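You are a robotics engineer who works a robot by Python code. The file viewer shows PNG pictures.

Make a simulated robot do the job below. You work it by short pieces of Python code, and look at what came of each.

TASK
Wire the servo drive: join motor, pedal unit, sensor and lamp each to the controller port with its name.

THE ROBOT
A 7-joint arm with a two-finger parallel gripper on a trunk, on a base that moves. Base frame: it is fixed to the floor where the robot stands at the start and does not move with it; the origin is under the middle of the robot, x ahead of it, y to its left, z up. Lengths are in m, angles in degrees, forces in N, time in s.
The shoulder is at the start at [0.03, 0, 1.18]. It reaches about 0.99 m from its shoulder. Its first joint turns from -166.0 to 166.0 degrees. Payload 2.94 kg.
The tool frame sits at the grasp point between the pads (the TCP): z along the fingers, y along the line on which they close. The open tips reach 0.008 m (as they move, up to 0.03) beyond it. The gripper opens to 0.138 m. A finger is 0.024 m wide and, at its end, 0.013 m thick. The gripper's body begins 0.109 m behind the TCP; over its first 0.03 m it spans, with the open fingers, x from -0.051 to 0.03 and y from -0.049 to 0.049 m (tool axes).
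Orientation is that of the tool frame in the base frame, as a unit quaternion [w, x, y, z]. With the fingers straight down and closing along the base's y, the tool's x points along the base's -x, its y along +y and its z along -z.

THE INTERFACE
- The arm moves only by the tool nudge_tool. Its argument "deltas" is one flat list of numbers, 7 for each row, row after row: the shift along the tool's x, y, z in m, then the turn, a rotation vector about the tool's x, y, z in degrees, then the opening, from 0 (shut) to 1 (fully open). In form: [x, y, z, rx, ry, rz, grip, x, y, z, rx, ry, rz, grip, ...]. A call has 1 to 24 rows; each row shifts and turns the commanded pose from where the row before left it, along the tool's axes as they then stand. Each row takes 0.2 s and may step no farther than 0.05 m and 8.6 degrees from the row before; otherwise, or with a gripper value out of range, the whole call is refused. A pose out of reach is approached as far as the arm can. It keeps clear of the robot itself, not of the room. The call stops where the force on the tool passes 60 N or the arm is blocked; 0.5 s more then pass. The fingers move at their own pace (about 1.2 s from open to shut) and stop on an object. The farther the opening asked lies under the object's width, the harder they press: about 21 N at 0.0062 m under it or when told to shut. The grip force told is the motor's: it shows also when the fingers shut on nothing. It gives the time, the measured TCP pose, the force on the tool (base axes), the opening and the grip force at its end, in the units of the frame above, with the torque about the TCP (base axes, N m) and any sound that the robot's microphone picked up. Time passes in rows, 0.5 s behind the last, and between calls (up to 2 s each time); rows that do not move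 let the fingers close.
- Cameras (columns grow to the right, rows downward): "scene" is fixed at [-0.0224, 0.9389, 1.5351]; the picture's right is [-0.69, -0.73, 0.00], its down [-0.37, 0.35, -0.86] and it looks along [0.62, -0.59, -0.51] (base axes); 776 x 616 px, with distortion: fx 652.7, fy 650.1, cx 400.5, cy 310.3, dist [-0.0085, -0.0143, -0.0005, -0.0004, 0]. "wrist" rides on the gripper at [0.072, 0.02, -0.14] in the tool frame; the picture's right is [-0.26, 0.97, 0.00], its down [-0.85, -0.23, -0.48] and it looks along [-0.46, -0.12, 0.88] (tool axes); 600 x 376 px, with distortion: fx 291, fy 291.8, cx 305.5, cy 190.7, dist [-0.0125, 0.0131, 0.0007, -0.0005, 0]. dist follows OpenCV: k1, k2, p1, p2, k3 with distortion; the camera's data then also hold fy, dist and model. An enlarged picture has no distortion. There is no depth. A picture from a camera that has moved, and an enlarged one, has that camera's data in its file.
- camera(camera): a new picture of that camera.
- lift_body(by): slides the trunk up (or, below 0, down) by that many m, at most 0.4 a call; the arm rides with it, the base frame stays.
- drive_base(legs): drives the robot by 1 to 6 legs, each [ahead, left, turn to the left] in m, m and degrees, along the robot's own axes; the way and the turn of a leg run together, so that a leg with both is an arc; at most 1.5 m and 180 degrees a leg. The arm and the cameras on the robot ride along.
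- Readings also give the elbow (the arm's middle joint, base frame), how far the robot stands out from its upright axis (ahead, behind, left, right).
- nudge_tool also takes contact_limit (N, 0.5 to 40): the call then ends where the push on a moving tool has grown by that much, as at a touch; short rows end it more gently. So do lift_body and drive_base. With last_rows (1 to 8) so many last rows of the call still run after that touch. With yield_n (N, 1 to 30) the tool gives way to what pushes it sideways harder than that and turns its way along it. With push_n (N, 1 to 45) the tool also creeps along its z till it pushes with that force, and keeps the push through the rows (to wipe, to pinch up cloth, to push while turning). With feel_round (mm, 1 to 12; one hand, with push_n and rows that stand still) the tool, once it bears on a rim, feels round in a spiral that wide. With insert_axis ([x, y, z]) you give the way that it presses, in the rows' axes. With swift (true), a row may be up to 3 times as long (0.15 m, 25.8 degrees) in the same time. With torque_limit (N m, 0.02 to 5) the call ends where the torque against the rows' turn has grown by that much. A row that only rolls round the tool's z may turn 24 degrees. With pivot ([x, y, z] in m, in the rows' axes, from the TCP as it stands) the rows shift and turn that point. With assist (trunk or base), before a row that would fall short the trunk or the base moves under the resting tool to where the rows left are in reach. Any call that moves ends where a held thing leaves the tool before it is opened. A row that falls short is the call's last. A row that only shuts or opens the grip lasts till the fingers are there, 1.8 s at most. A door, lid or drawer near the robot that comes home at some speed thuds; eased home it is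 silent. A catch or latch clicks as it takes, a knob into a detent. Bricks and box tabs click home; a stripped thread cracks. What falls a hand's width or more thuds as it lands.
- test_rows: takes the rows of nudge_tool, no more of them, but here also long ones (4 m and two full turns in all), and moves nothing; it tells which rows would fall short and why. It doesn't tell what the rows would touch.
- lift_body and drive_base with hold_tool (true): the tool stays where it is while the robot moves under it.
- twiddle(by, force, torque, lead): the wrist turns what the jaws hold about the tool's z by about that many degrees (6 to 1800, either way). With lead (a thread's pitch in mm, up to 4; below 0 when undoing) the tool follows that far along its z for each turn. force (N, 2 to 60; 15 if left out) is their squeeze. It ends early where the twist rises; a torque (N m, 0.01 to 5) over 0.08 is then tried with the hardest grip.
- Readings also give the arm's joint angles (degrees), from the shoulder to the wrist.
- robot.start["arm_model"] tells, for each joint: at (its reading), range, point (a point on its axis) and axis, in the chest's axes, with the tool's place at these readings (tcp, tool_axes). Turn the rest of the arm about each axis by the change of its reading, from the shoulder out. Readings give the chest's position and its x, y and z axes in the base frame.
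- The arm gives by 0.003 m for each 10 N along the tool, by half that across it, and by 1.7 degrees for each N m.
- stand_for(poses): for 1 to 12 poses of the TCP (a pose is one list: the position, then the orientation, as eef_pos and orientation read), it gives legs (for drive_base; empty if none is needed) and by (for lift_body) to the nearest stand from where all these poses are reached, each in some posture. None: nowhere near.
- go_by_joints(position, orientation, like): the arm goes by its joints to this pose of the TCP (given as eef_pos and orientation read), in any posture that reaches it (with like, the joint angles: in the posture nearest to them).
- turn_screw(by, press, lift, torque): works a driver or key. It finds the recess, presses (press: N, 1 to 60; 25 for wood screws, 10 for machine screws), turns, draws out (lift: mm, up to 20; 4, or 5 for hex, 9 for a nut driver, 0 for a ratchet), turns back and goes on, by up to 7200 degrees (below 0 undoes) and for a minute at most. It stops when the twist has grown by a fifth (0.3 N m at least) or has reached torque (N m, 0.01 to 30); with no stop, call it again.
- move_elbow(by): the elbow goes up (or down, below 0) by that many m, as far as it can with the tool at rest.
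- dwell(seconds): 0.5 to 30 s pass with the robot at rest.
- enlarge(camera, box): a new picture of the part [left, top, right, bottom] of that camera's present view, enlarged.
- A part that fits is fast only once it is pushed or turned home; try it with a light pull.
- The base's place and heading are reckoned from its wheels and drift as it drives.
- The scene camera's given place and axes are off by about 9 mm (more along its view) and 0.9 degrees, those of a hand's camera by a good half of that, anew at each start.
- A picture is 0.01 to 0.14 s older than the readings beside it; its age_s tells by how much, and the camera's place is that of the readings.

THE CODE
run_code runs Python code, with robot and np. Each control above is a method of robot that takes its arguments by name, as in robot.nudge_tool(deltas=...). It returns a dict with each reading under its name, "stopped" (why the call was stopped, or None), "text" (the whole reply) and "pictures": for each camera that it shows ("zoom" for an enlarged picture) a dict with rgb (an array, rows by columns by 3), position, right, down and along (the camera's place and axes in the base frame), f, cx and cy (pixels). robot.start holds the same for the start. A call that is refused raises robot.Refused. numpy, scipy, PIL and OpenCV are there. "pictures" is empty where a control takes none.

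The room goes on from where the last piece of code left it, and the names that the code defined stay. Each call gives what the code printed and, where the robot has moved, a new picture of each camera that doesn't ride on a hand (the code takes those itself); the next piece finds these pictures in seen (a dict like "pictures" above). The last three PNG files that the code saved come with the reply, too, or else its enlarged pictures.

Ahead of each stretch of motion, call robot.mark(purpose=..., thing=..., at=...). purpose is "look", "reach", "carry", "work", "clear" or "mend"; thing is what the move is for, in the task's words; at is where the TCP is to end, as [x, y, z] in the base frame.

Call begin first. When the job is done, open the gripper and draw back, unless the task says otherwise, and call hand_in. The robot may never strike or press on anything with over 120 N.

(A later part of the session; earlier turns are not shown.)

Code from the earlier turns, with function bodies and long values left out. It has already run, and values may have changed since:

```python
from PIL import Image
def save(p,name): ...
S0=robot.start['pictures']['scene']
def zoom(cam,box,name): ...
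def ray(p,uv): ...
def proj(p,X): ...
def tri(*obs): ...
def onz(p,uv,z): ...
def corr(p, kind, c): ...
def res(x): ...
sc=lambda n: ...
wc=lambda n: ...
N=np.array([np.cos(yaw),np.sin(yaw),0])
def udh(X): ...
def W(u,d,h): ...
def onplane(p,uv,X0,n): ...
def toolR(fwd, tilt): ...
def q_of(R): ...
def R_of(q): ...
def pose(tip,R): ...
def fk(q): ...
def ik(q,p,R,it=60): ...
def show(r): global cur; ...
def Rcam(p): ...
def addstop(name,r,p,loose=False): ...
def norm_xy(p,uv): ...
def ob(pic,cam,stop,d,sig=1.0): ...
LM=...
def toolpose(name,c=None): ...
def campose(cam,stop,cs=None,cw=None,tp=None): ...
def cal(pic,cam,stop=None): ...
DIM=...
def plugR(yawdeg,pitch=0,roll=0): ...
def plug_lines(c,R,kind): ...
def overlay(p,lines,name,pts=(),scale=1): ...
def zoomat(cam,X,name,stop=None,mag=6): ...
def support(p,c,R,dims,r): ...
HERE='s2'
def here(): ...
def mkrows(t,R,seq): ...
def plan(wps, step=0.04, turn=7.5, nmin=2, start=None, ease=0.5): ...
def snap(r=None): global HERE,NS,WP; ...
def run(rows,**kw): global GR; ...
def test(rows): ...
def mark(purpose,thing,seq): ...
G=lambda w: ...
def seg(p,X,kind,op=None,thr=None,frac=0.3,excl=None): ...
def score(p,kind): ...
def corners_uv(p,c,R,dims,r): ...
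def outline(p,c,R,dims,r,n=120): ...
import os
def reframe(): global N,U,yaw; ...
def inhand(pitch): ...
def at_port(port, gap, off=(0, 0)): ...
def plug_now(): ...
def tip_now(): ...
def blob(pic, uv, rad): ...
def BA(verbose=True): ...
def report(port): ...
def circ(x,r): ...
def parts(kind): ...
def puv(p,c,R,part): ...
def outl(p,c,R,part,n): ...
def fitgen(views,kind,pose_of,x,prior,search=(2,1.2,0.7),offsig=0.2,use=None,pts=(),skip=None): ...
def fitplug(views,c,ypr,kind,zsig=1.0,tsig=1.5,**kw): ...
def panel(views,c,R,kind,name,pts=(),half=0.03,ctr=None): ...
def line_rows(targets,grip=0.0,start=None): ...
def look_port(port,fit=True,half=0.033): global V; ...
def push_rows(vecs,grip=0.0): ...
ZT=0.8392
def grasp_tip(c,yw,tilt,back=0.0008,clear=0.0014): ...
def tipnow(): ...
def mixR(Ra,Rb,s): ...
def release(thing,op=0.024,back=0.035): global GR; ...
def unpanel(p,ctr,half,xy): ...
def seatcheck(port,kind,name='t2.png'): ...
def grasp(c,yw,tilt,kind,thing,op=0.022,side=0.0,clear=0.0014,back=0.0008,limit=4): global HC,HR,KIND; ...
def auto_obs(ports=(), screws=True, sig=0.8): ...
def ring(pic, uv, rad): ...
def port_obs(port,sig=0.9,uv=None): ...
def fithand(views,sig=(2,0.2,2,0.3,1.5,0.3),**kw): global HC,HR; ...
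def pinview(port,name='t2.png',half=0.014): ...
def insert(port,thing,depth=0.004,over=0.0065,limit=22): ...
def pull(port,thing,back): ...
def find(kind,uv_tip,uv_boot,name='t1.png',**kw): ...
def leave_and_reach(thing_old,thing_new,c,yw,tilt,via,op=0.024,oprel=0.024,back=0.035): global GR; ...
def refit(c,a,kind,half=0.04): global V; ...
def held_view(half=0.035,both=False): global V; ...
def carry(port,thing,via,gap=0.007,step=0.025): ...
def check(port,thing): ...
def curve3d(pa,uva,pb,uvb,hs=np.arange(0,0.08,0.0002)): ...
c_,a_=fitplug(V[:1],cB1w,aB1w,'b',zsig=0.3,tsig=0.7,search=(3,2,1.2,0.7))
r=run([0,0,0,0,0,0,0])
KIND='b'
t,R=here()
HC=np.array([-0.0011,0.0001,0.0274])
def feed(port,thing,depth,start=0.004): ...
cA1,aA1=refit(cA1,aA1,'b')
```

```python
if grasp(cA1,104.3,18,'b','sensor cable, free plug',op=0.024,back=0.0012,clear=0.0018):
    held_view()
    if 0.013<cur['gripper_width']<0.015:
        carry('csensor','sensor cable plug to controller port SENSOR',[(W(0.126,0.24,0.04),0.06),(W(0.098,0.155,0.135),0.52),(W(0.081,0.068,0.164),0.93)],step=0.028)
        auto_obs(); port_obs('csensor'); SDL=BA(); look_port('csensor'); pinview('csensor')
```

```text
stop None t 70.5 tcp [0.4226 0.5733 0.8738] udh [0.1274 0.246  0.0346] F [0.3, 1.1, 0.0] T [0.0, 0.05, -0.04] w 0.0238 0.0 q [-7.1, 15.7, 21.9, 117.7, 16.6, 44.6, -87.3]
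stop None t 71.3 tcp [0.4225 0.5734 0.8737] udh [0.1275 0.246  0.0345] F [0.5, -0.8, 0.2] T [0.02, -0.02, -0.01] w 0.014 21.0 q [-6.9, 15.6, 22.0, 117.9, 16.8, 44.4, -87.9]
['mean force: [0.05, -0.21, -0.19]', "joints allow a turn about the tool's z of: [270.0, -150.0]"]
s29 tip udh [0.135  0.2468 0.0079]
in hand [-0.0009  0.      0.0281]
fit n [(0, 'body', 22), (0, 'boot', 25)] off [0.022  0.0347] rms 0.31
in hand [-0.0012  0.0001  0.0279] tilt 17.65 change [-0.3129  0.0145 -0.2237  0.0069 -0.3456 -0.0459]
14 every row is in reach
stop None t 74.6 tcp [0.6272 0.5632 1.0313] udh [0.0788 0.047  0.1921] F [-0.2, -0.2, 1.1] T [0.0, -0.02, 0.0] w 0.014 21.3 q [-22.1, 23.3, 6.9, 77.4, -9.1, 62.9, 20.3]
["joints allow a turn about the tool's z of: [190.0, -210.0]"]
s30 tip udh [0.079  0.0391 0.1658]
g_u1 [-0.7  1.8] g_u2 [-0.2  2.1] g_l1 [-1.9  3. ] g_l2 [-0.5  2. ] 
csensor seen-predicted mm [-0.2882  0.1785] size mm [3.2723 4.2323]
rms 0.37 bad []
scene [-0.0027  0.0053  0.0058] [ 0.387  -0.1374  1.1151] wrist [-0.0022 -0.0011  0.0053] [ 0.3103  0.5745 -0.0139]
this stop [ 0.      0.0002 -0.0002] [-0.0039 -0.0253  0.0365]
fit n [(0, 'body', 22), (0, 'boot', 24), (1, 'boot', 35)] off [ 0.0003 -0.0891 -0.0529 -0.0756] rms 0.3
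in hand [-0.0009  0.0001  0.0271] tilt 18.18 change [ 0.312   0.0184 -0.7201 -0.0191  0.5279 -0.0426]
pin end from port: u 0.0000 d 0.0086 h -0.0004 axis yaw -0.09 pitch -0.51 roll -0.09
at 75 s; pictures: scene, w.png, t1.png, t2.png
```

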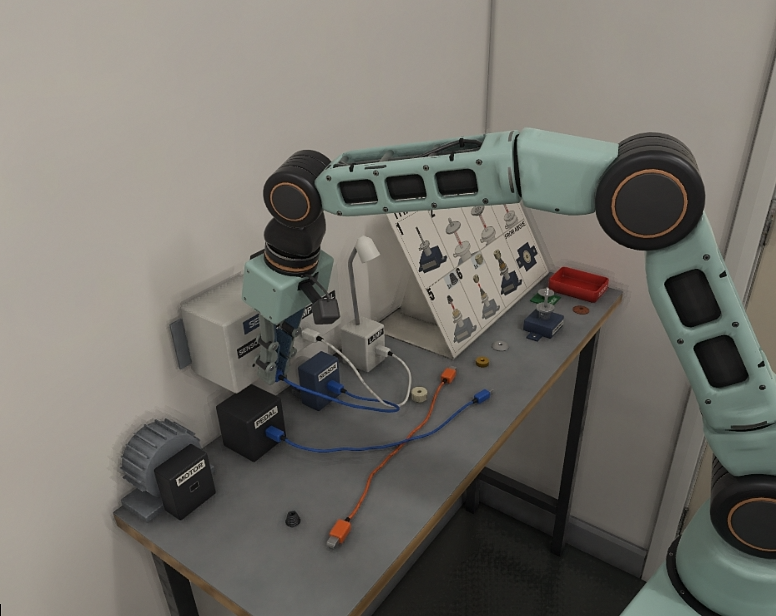

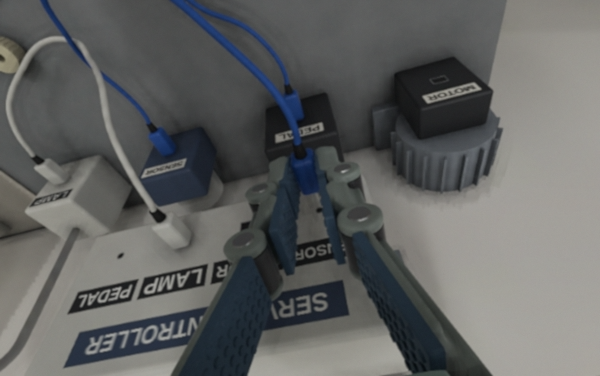

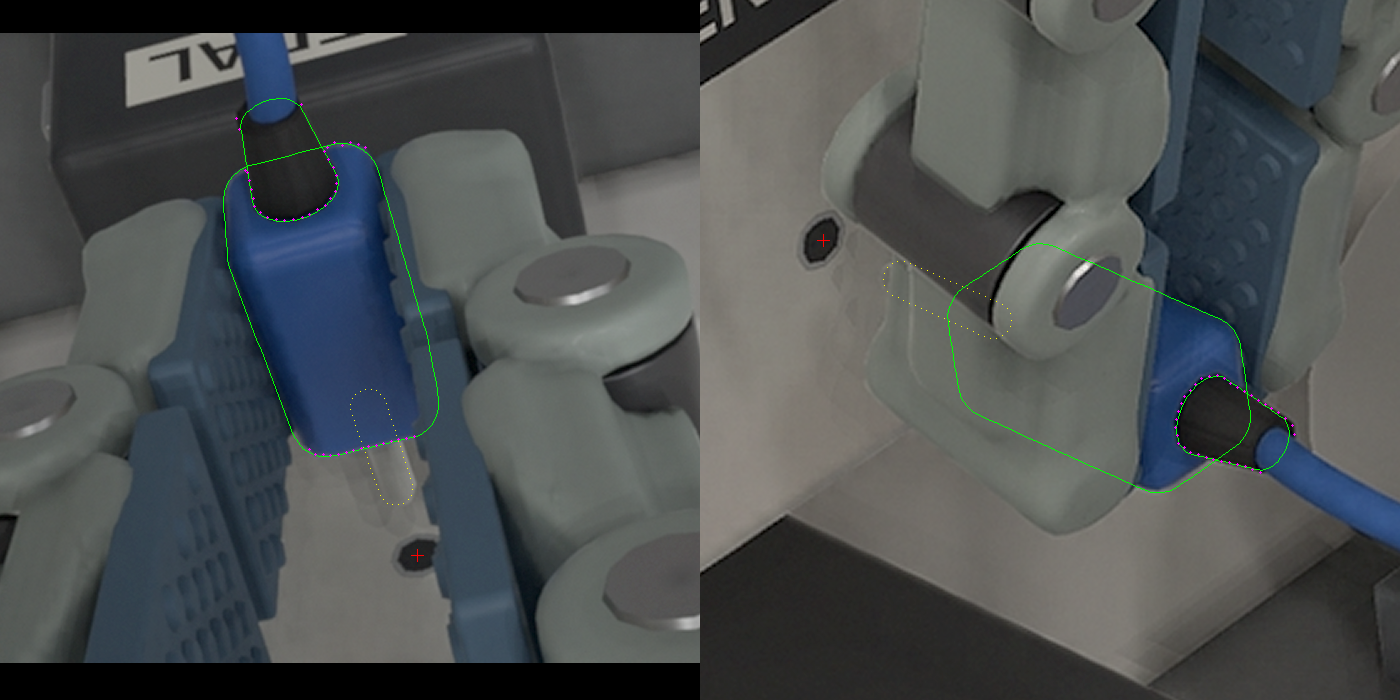

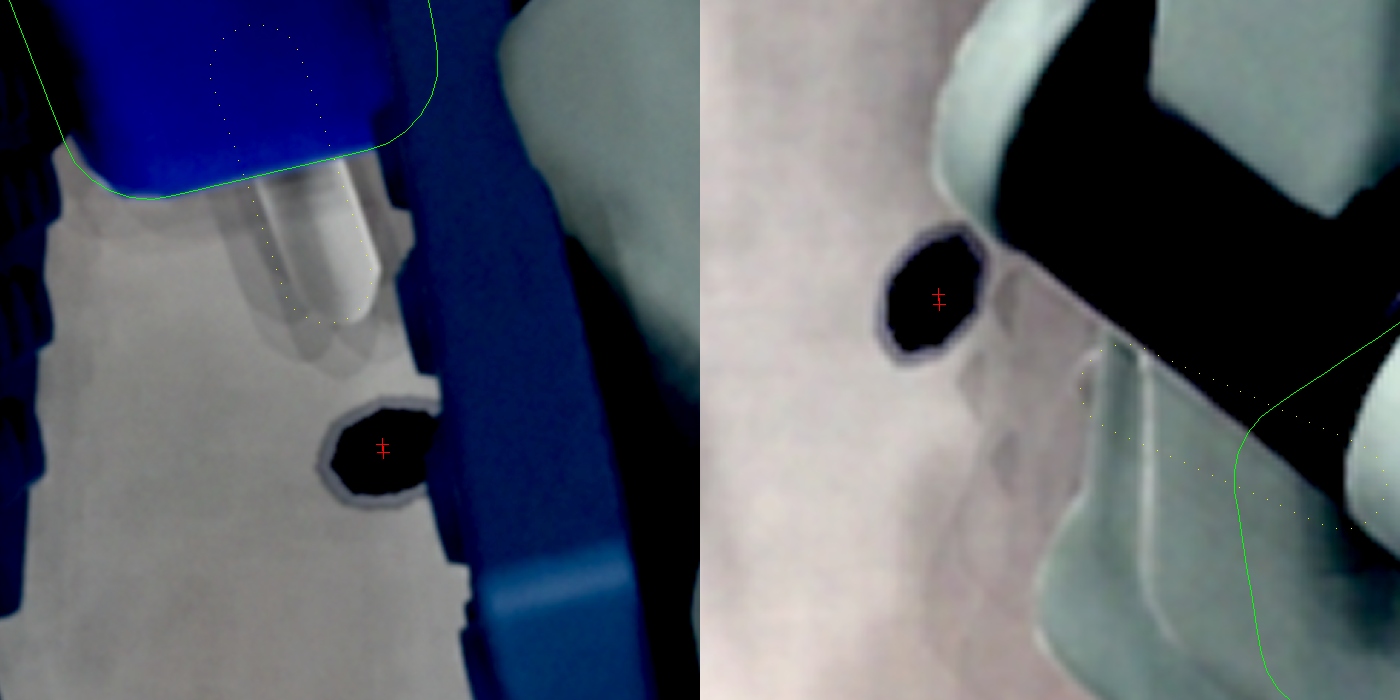

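```python
if insert('csensor','sensor cable plug into controller port SENSOR',depth=0.006,over=0.0065): check('csensor','sensor cable plug')
_=zoom('scene',[250,310,530,560],'zz')
cB2,aB2=find('b',(496,391),(473,401))
```

```text
stop None t 76.2 tcp [0.6403 0.5662 1.0305] udh [0.0793 0.0335 0.1913] F [-3.3, -0.4, -1.7] T [-0.01, 0.15, -0.02] w 0.014 21.2 q [-21.8, 25.5, 6.9, 74.0, -8.9, 63.9, 19.6]
stop None t 78.2 tcp [0.6498 0.5677 1.0304] udh [0.079  0.0239 0.1912] F [-14.8, -3.3, -0.1] T [-0.06, 0.32, -0.03] w 0.014 21.1 q [-21.8, 27.8, 6.8, 70.4, -8.8, 65.6, 19.1]
["joints allow a turn about the tool's z of: [170.0, -210.0]", 'heard: snap']
s31 tip udh [0.0783 0.0162 0.1654]
pin end from port: u -0.0009 d -0.0141 h -0.0008 axis yaw -0.03 pitch -1.01 roll 0.02
stop None t 79.5 tcp [0.6498 0.5667 1.0305] udh [0.078  0.0241 0.1913] F [4.2, 2.5, 0.0] T [0.03, -0.05, 0.05] w 0.014 20.9 q [-21.7, 26.3, 6.8, 72.9, -8.9, 63.3, 19.3]
['mean force: [3.92, 2.42, -0.9]', "joints allow a turn about the tool's z of: [170.0, -210.0]"]
s32 tip udh [0.0782 0.015  0.1655]
pin end from port: u -0.0009 d -0.0154 h -0.0001 axis yaw 0.11 pitch 0.26 roll 0.21
fit n [(0, 'body', 98), (0, 'boot', 29)] off [-0.0039  0.0199] rms 0.3
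plug [0.527  0.2397 0.8462] udh [-0.2199  0.2066  0.007 ] ypr [-92.7523  -0.564    0.1484]
at 80 s; pictures: scene, w.png, zz.png, t1.png
```

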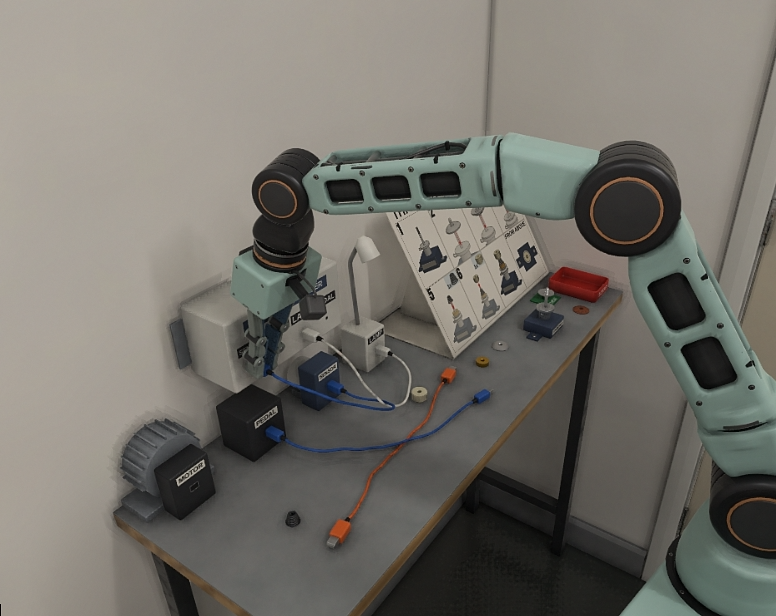

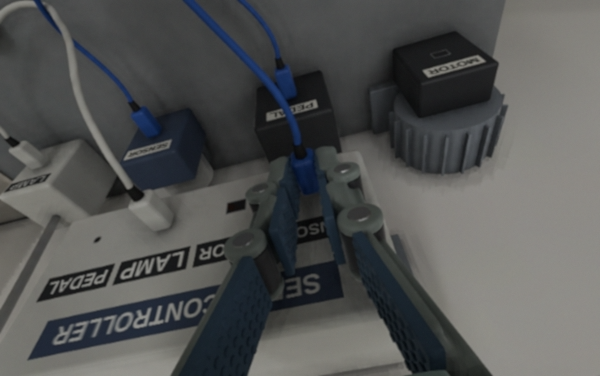

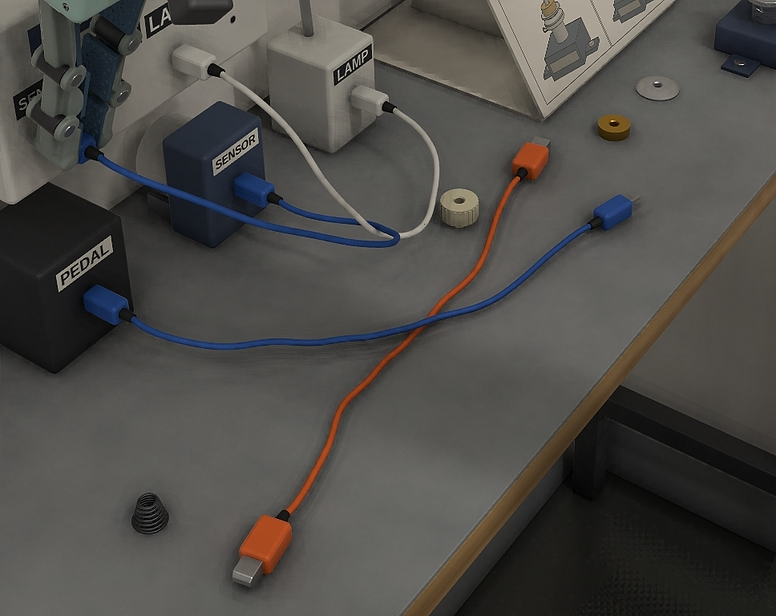

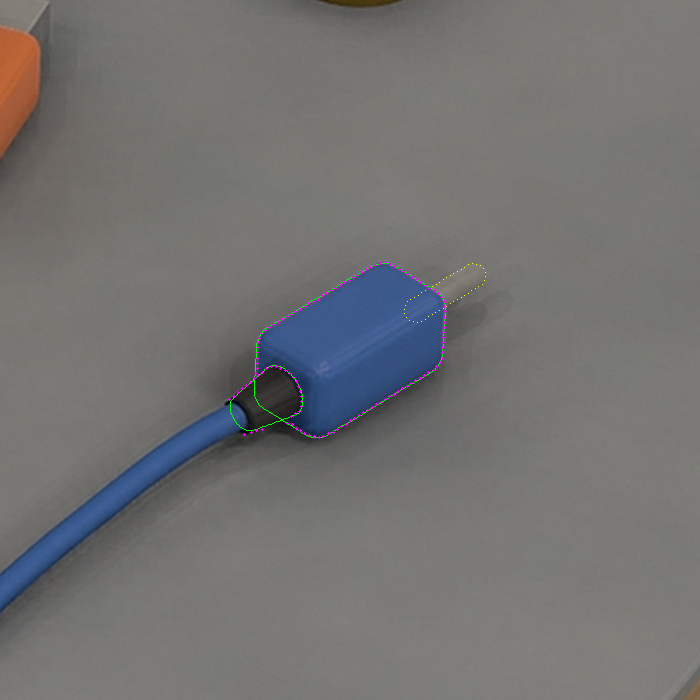

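```python
leave_and_reach('sensor cable plug','pedal cable, free plug',cB2,aB2[0],18,[(W(0.02,0.115,0.195),0.3),(W(-0.15,0.195,0.105),0.8)],back=0.03)
cB2,aB2=refit(cB2,aB2,'b')
_=zoomat('w',W(-0.245,0.13,0.007),'wO2',HERE,5)
```

```text
16 every row is in reach
stop None t 80.9 tcp [0.6495 0.566  1.0295] udh [0.0774 0.0245 0.1903] F [0.3, 0.1, -0.2] T [-0.04, 0.0, 0.0] w 0.0239 0.0 q [-21.6, 26.3, 6.8, 73.1, -8.9, 63.2, 19.2]
stop None t 84.6 tcp [0.524  0.2516 0.9008] udh [-0.2076  0.2072  0.0616] F [-1.0, 0.2, 0.3] T [-0.03, -0.03, 0.02] w 0.0239 0.1 q [-16.6, 18.7, -15.9, 107.1, -15.7, 57.4, 103.1]
["joints allow a turn about the tool's z of: [140.0, -290.0]"]
s33 tip udh [-0.2167  0.2094  0.0357]
fit n [(0, 'body', 93), (0, 'boot', 28)] off [0.0073 0.0131] rms 0.31
plug [0.527  0.2389 0.8462] udh [-0.2207  0.2067  0.007 ] ypr [-93.0315  -0.1622   0.4442]
at 85 s; pictures: scene, w.png, t1.png, wO2.png
```

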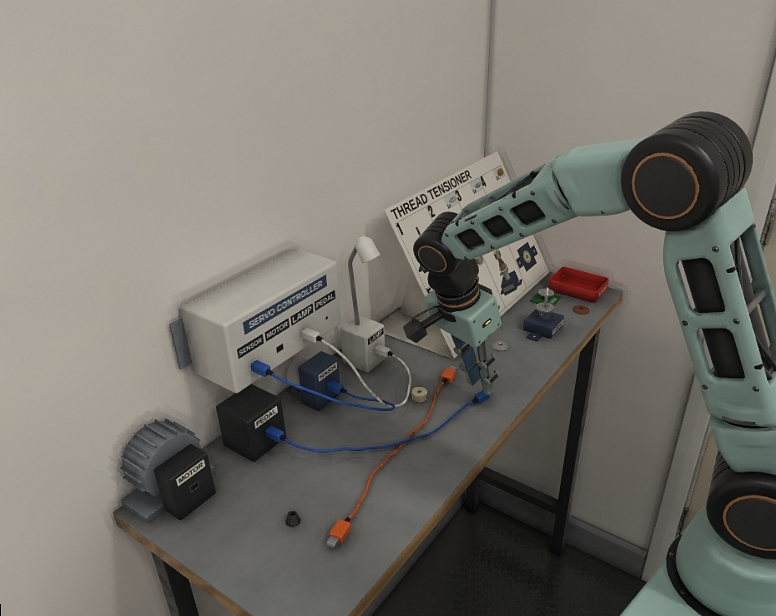

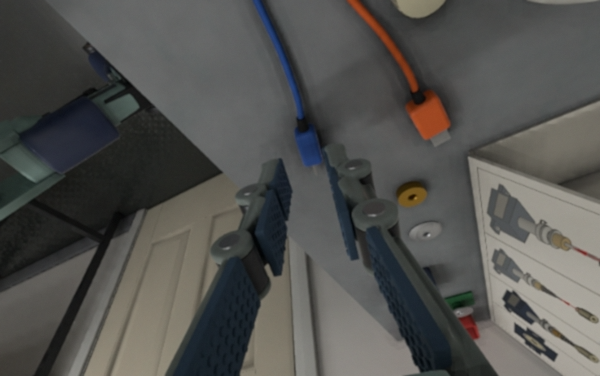

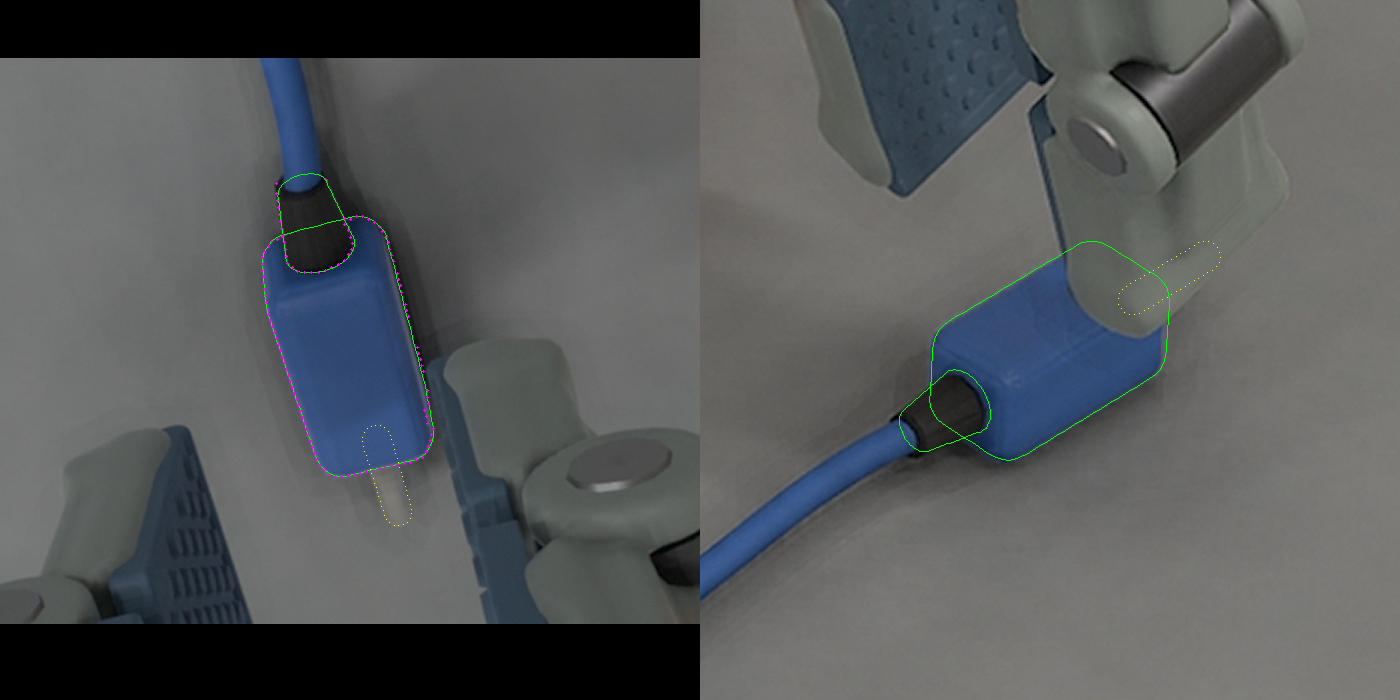

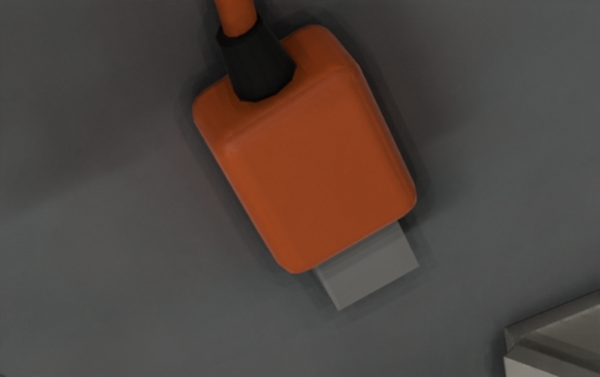

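```python
if grasp(cB2,-92.9,18,'b','pedal cable, free plug',op=0.024,back=0.0012,clear=0.0018):
    held_view()
    if 0.013<cur['gripper_width']<0.015:
        carry('cpedal','pedal cable plug to controller port PEDAL',[(W(-0.208,0.203,0.04),0.06),(W(-0.135,0.16,0.135),0.55),(W(-0.082,0.07,0.166),0.93)],step=0.028)
        auto_obs(); port_obs('cpedal'); SDL=BA(); look_port('cpedal'); pinview('cpedal')
```

```text
stop None t 86.2 tcp [0.5272 0.2497 0.8722] udh [-0.2101  0.2044  0.033 ] F [-0.1, 0.2, 1.5] T [-0.01, 0.01, -0.04] w 0.0239 0.0 q [-16.1, 21.7, -15.9, 108.5, -15.2, 53.2, 103.4]
stop None t 86.9 tcp [0.5271 0.2497 0.8721] udh [-0.2101  0.2045  0.0329] F [-0.2, 0.4, 0.0] T [0.0, 0.01, -0.01] w 0.0141 20.5 q [-16.1, 21.7, -15.9, 108.5, -15.2, 53.2, 103.4]
['mean force: [0.17, -0.05, -0.07]', "joints allow a turn about the tool's z of: [130.0, -310.0]"]
s34 tip udh [-0.218   0.2068  0.0066]
in hand [-0.0026  0.      0.0273]
fit n [(0, 'body', 22), (0, 'boot', 26)] off [0.0499 0.0256] rms 0.3
in hand [-0.0032  0.0001  0.0272] tilt 17.68 change [-0.5936  0.0462 -0.0928  0.008  -0.3245  0.0303]
16 every row is in reach
stop None t 90.8 tcp [0.658  0.4118 1.0308] udh [-0.0757  0.0453  0.1916] F [1.0, 0.5, 0.3] T [-0.01, 0.0, -0.01] w 0.0141 20.3 q [-9.3, 19.6, 0.5, 82.5, 0.3, 60.1, -1.3]
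["joints allow a turn about the tool's z of: [210.0, -180.0]"]
s35 tip udh [-0.0757  0.0382  0.1652]
g_u1 [-0.7 -1.3] g_u2 [-0.4 -0.9] g_l1 [ 0.1 -1.3] g_l2 [-0.4 -1. ] 
cpedal seen-predicted mm [-0.3444 -0.2443] size mm [3.2848 4.5782]
rms 0.37 bad []
scene [-0.0027  0.0053  0.0058] [ 0.3866 -0.1382  1.1118] wrist [-0.0022 -0.001   0.0053] [ 0.3131  0.5739 -0.0147]
this stop [-0.0001  0.0002  0.0003] [ 0.006  -0.0175  0.0019]
fit n [(0, 'body', 20), (0, 'boot', 34), (1, 'boot', 32)] off [ 0.0827 -0.0807 -0.0045 -0.0714] rms 0.33
in hand [-0.003   0.0002  0.0269] tilt 18.05 change [ 0.1901  0.0769 -0.3041  0.0216  0.3741  0.0587]
pin end from port: u 0.0013 d 0.0059 h 0.0005 axis yaw 0.00 pitch -0.30 roll 0.13
at 91 s; pictures: scene, w.png, t1.png, t2.png
```

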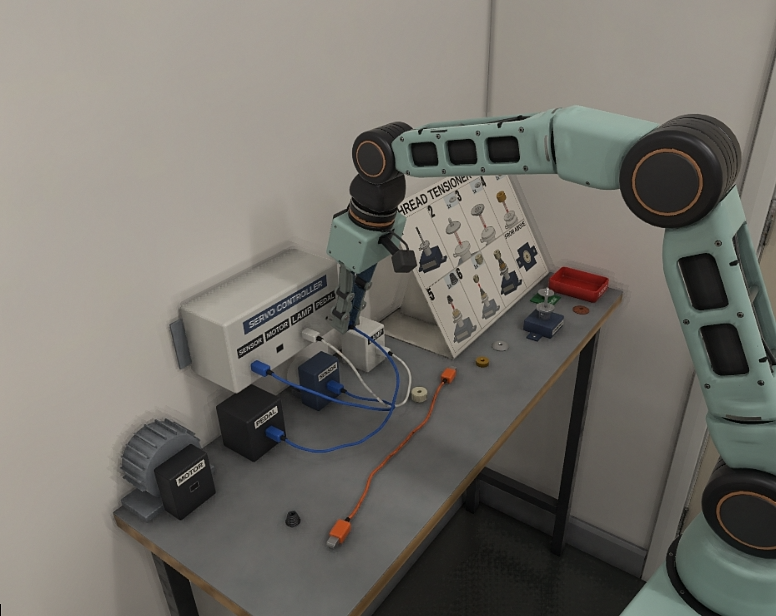

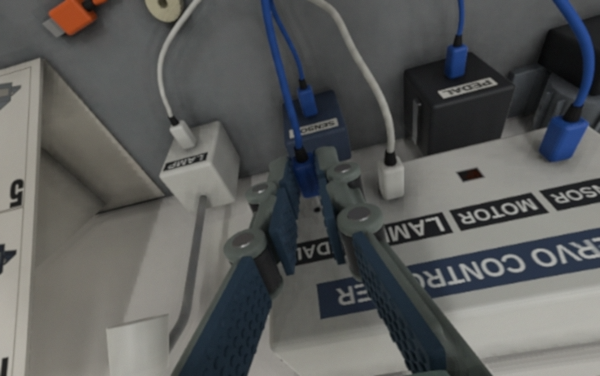

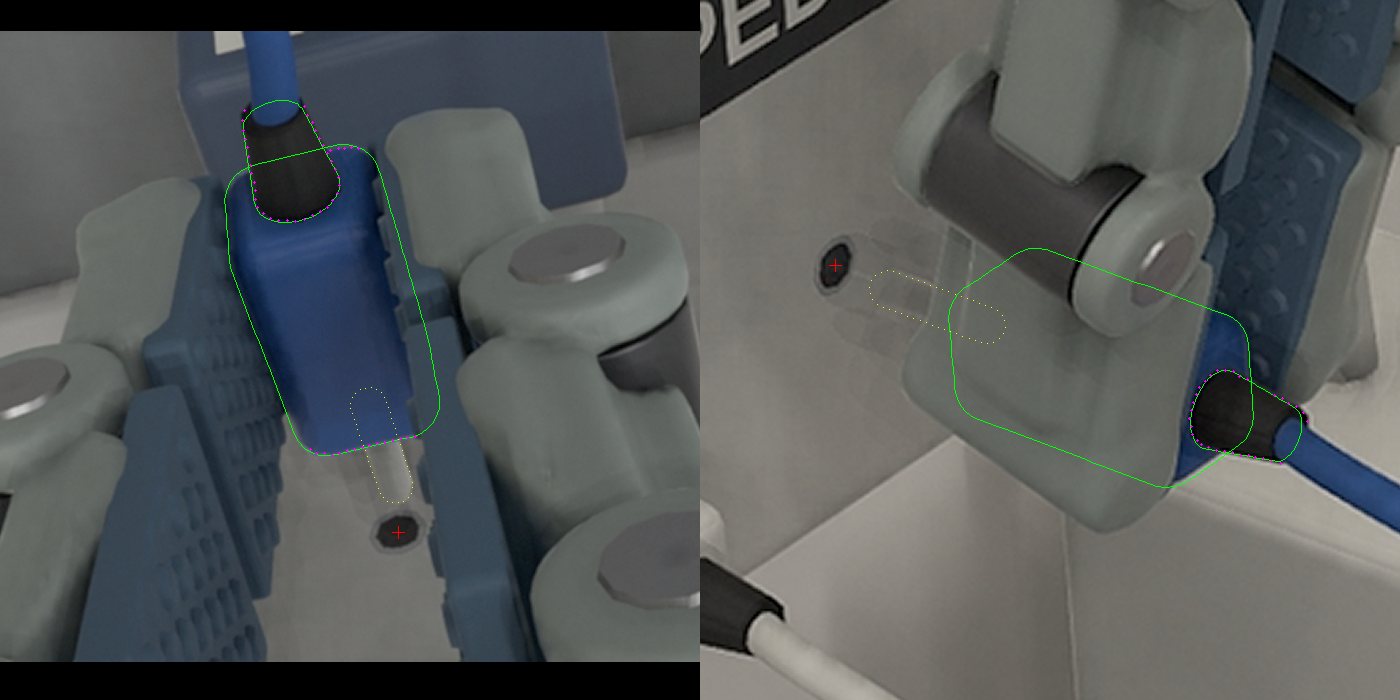

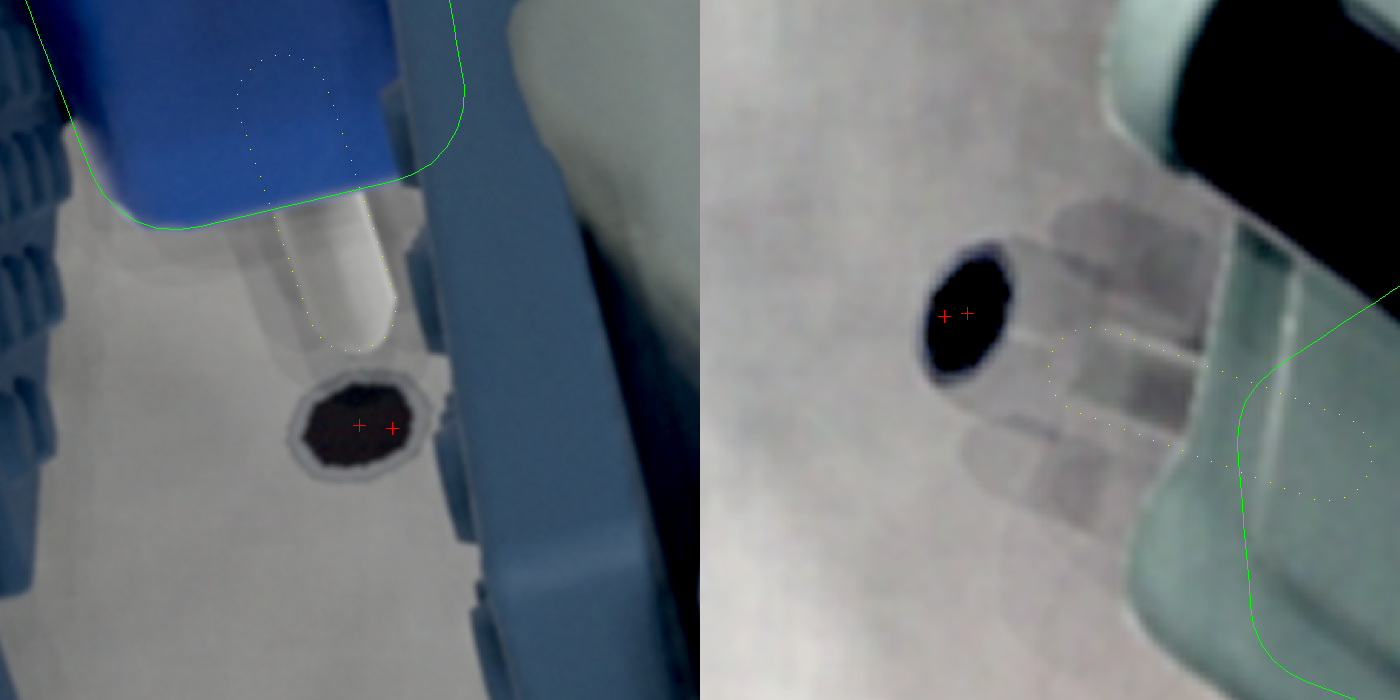

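```python
if insert('cpedal','pedal cable plug into controller port PEDAL',depth=0.006,over=0.0065): check('cpedal','pedal cable plug')
def crop(p,X,half,size=600,gam=0.7):
    uv=proj(p,X);h=half*p['f']/((X-p['position'])@p['along']);s=size/2/h
    im=Image.fromarray(p['rgb']).transform((size,size),Image.AFFINE,(1/s,0,uv[0]+0.5-h,0,1/s,uv[1]+0.5-h),Image.BICUBIC);return (255*(np.array(im)/255.)**gam).astype(np.uint8)
Xs=[np.array([0.467,0.608,0.8463]),W(-0.258,0.128,0.007),LM['cmotor'],LM['motor']]
ims=[crop(zoomat('s',X,'sv'),X,0.02) for X in Xs]; os.remove('sv.png')
Image.fromarray(np.vstack([np.hstack(ims[:2]),np.hstack(ims[2:])])).save('t1.png')
_=zoomat('w',LM['cmotor'],'wcm',HERE,6)
```

```text
stop None t 92.4 tcp [0.6671 0.4118 1.0287] udh [-0.0774  0.0364  0.1895] F [-2.6, 1.3, -1.3] T [0.05, 0.16, 0.02] w 0.0141 20.9 q [-9.1, 21.3, 0.5, 80.3, 0.3, 60.6, -1.5]
stop None t 94.4 tcp [0.6773 0.4148 1.0294] udh [-0.0764  0.0258  0.1902] F [-10.9, -1.5, -0.3] T [-0.02, 0.22, -0.03] w 0.0141 21.1 q [-9.2, 23.6, 0.5, 76.9, 0.2, 62.1, -1.4]
["joints allow a turn about the tool's z of: [190.0, -200.0]", 'heard: snap']
s36 tip udh [-0.0769  0.0181  0.1639]
pin end from port: u 0.0000 d -0.0142 h -0.0012 axis yaw 0.09 pitch -0.54 roll 0.03
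stop None t 95.7 tcp [0.677  0.4147 1.0289] udh [-0.0764  0.0261  0.1897] F [2.1, 3.3, -0.4] T [0.04, 0.0, 0.03] w 0.0141 21.4 q [-9.2, 22.7, 0.5, 78.4, 0.3, 60.6, -1.4]
['mean force: [1.18, 1.51, -0.69]', "joints allow a turn about the tool's z of: [200.0, -200.0]"]
s37 tip udh [-0.0774  0.0185  0.1642]
pin end from port: u -0.0006 d -0.0139 h -0.0005 axis yaw 0.03 pitch 0.25 roll 0.02
at 96 s; pictures: scene, w.png, t1.png, wcm.png
```

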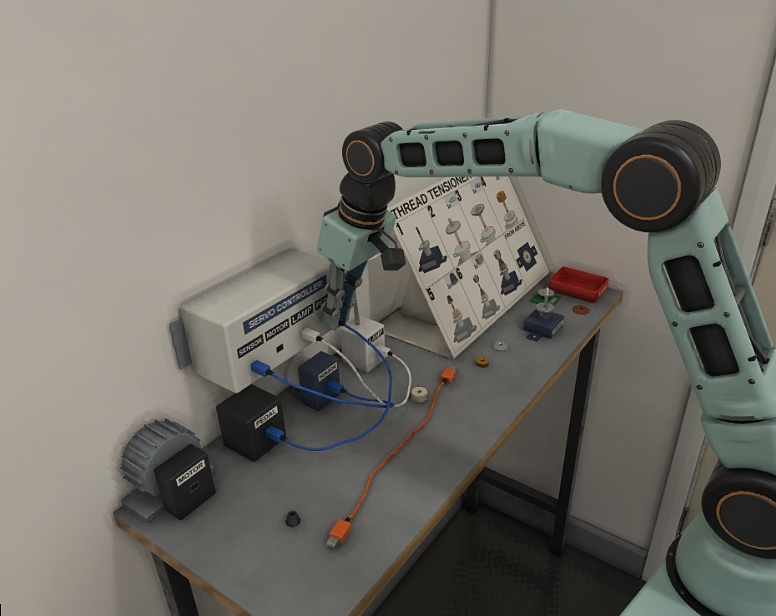

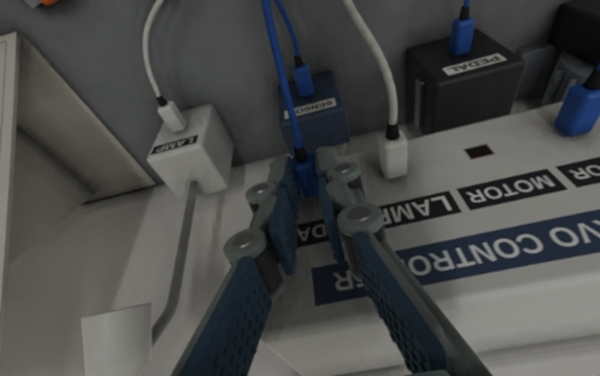

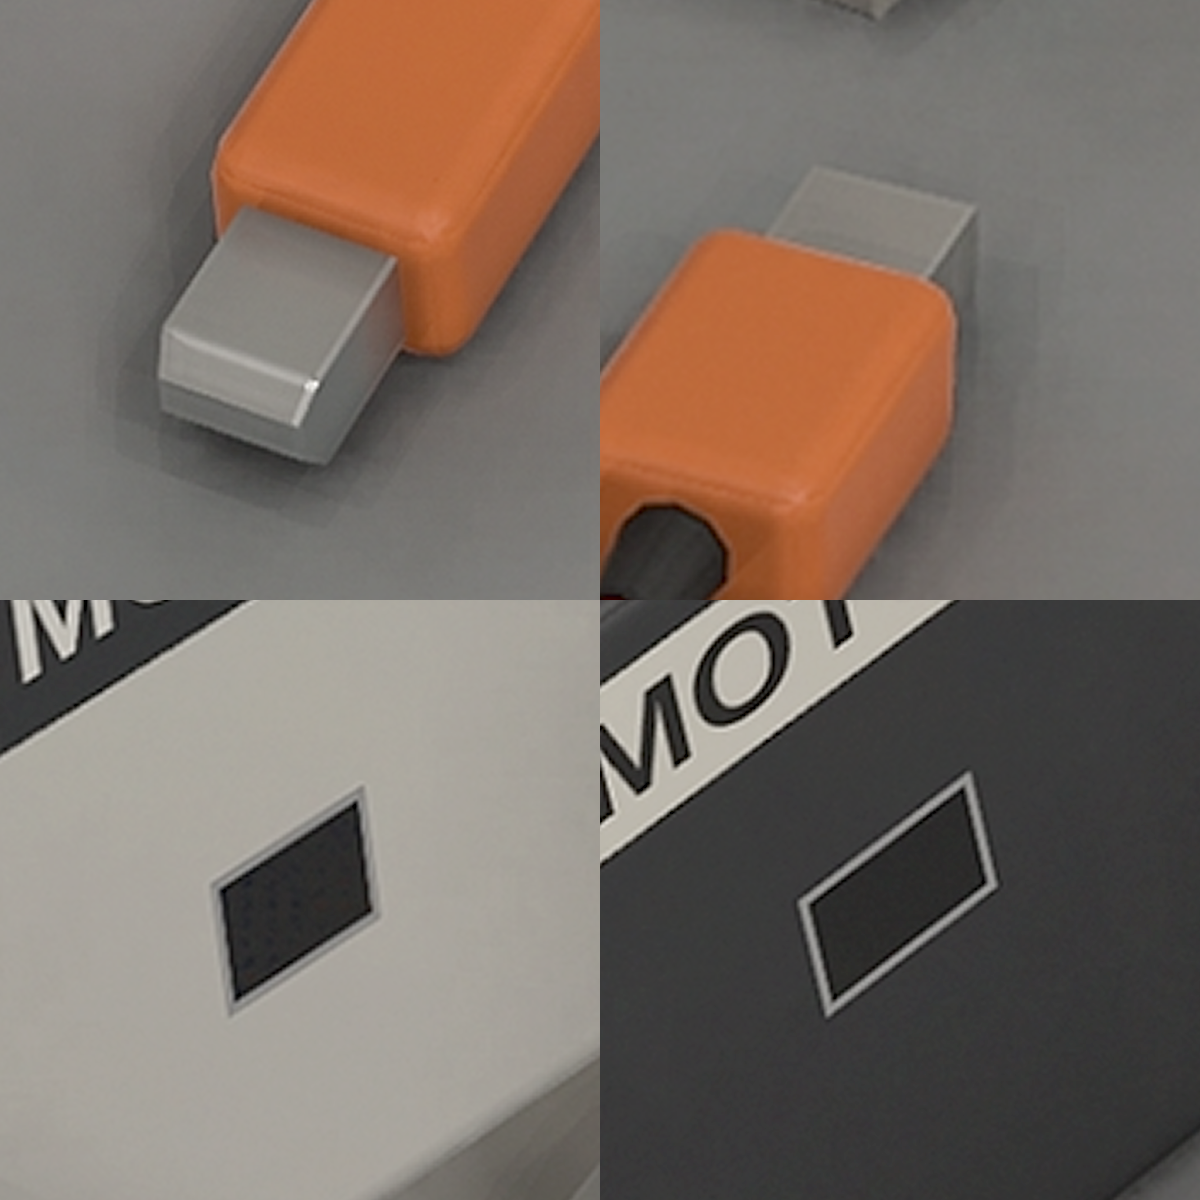

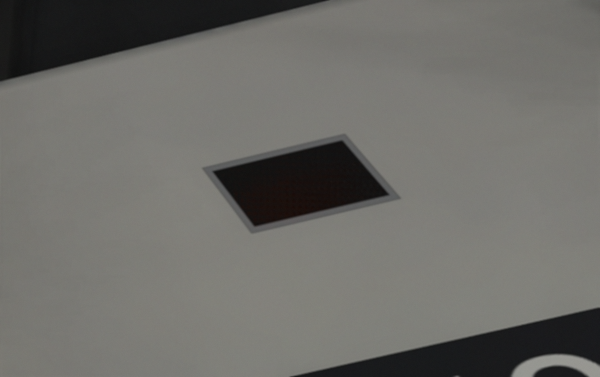

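```python
robot.mark(purpose='work',thing='pedal cable plug, light pull',at=[float(a) for a in here()[0]])
r=run(push_rows([-N*0.0013,N*0,N*0,N*0])); report('cpedal')
p=cal('wcm','w','s37'); Q=[onplane(p,uv,LM['cmotor'],N) for uv in [(213,171),(343,140),(389,194),(254,226)]]; print([udh(q) for q in Q], np.mean(Q,0)-LM['cmotor'])
c0=LM['O2b']+plugR(-76)[:,0]*0.022; c0[2]=ZT+0.007
V=[cal('wO2','w','s33'),zoomat('s',c0,'sv')]; os.remove('sv.png')
cO2,aO2=fitplug(V,c0,-76,'o',zsig=0.5,tsig=0.7,search=(4,2.5,1.2,0.7),offsig=0.5); panel(V,cO2,plugR(*aO2),'o','t1.png')
S=dict(S0);o,R=campose('s',None);S['position']=o;S['right'],S['down'],S['along']=R.T
print('sign corner',udh(onz(S,(454,358),ZT)))
```

```text
stop None t 96.6 tcp [0.6764 0.415  1.03  ] udh [-0.076   0.0267  0.1908] F [6.7, 3.4, -0.9] T [0.07, -0.11, 0.08] w 0.0141 20.5 q [-9.1, 22.3, 0.6, 79.1, 0.4, 60.0, -1.6]
['mean force: [6.51, 2.98, -0.32]', "joints allow a turn about the tool's z of: [200.0, -200.0]"]
s38 tip udh [-0.0764  0.0183  0.1645]
pin end from port: u 0.0004 d -0.0140 h -0.0000 axis yaw 0.09 pitch 0.57 roll 0.04
[array([0.0211, 0.0013, 0.1605]), array([0.0342, 0.0013, 0.1605]), array([0.0341, 0.0013, 0.1694]), array([0.021 , 0.0013, 0.1694])] [-0.0001  0.0004 -0.0008]
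fit n [(0, 'body', 100), (0, 'boot', 25), (1, 'body', 101), (1, 'boot', 29)] off [-0.2512  0.4492  0.0587  0.143 ] rms 0.41
plug [0.6076 0.2354 0.8465] udh [-0.2393  0.1282  0.0073] ypr [-69.6142  -0.0578   0.0513]
sign corner [-0.3013  0.1031  0.    ]
at 97 s; pictures: scene, w.png, t1.png
```

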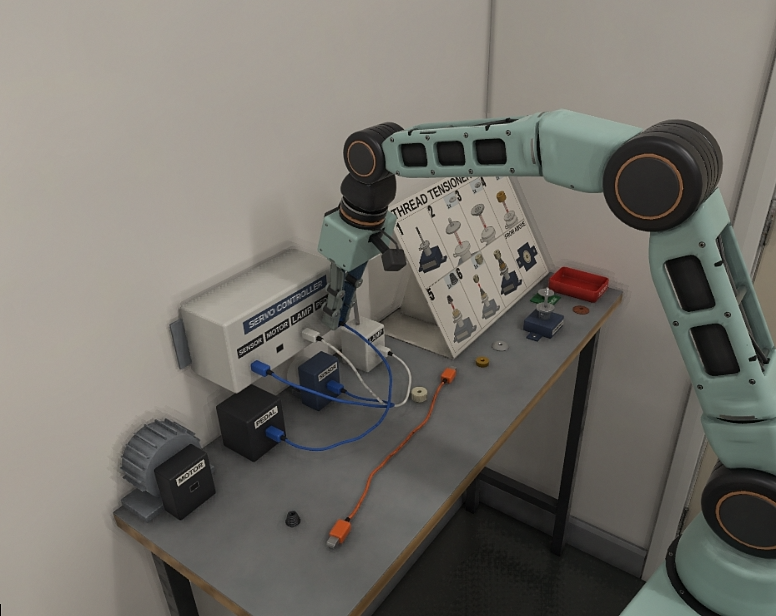

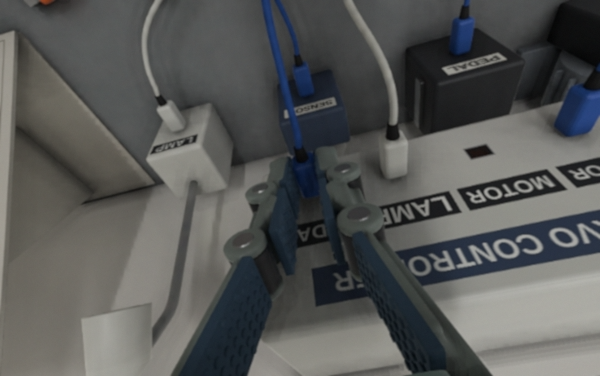

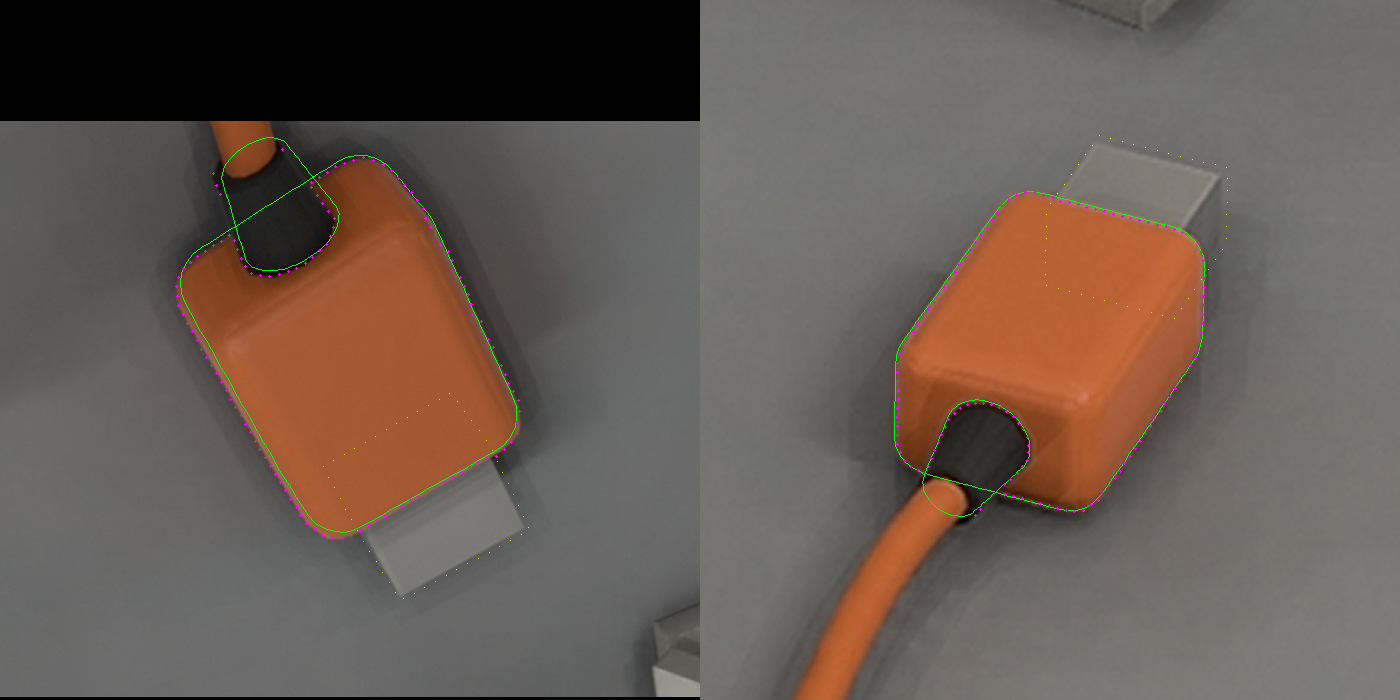

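```python
DIM['o']['pin']=0.013
leave_and_reach('pedal cable plug','motor cable plug',cO2,aO2[0],15,[(W(-0.14,0.08,0.192),0.35),(W(-0.222,0.127,0.095),0.85)],op=0.029,back=0.03)
cO2,aO2=refit(cO2,aO2,'o')
```

```text
13 every row is in reach
stop None t 98.0 tcp [0.6764 0.4148 1.03  ] udh [-0.0762  0.0267  0.1908] F [0.0, -0.2, 0.4] T [0.03, 0.02, -0.03] w 0.024 0.1 q [-9.1, 22.4, 0.6, 78.9, 0.4, 60.1, -1.6]
stop None t 101.1 tcp [0.6005 0.2442 0.9012] udh [-0.2294  0.1335  0.062 ] F [-0.3, -0.8, -0.8] T [0.01, -0.05, -0.02] w 0.0292 0.1 q [-13.4, 25.5, -17.5, 96.4, -8.2, 54.2, 72.3]
["joints allow a turn about the tool's z of: [150.0, -270.0]"]
s39 tip udh [-0.2367  0.1329  0.0356]
fit n [(0, 'body', 92), (0, 'boot', 28)] off [0.0033 0.0046] rms 0.32
plug [0.6075 0.2357 0.8465] udh [-0.239   0.1282  0.0073] ypr [-68.9057   0.1845   0.155 ]
at 101 s; pictures: scene, w.png, t1.png
```

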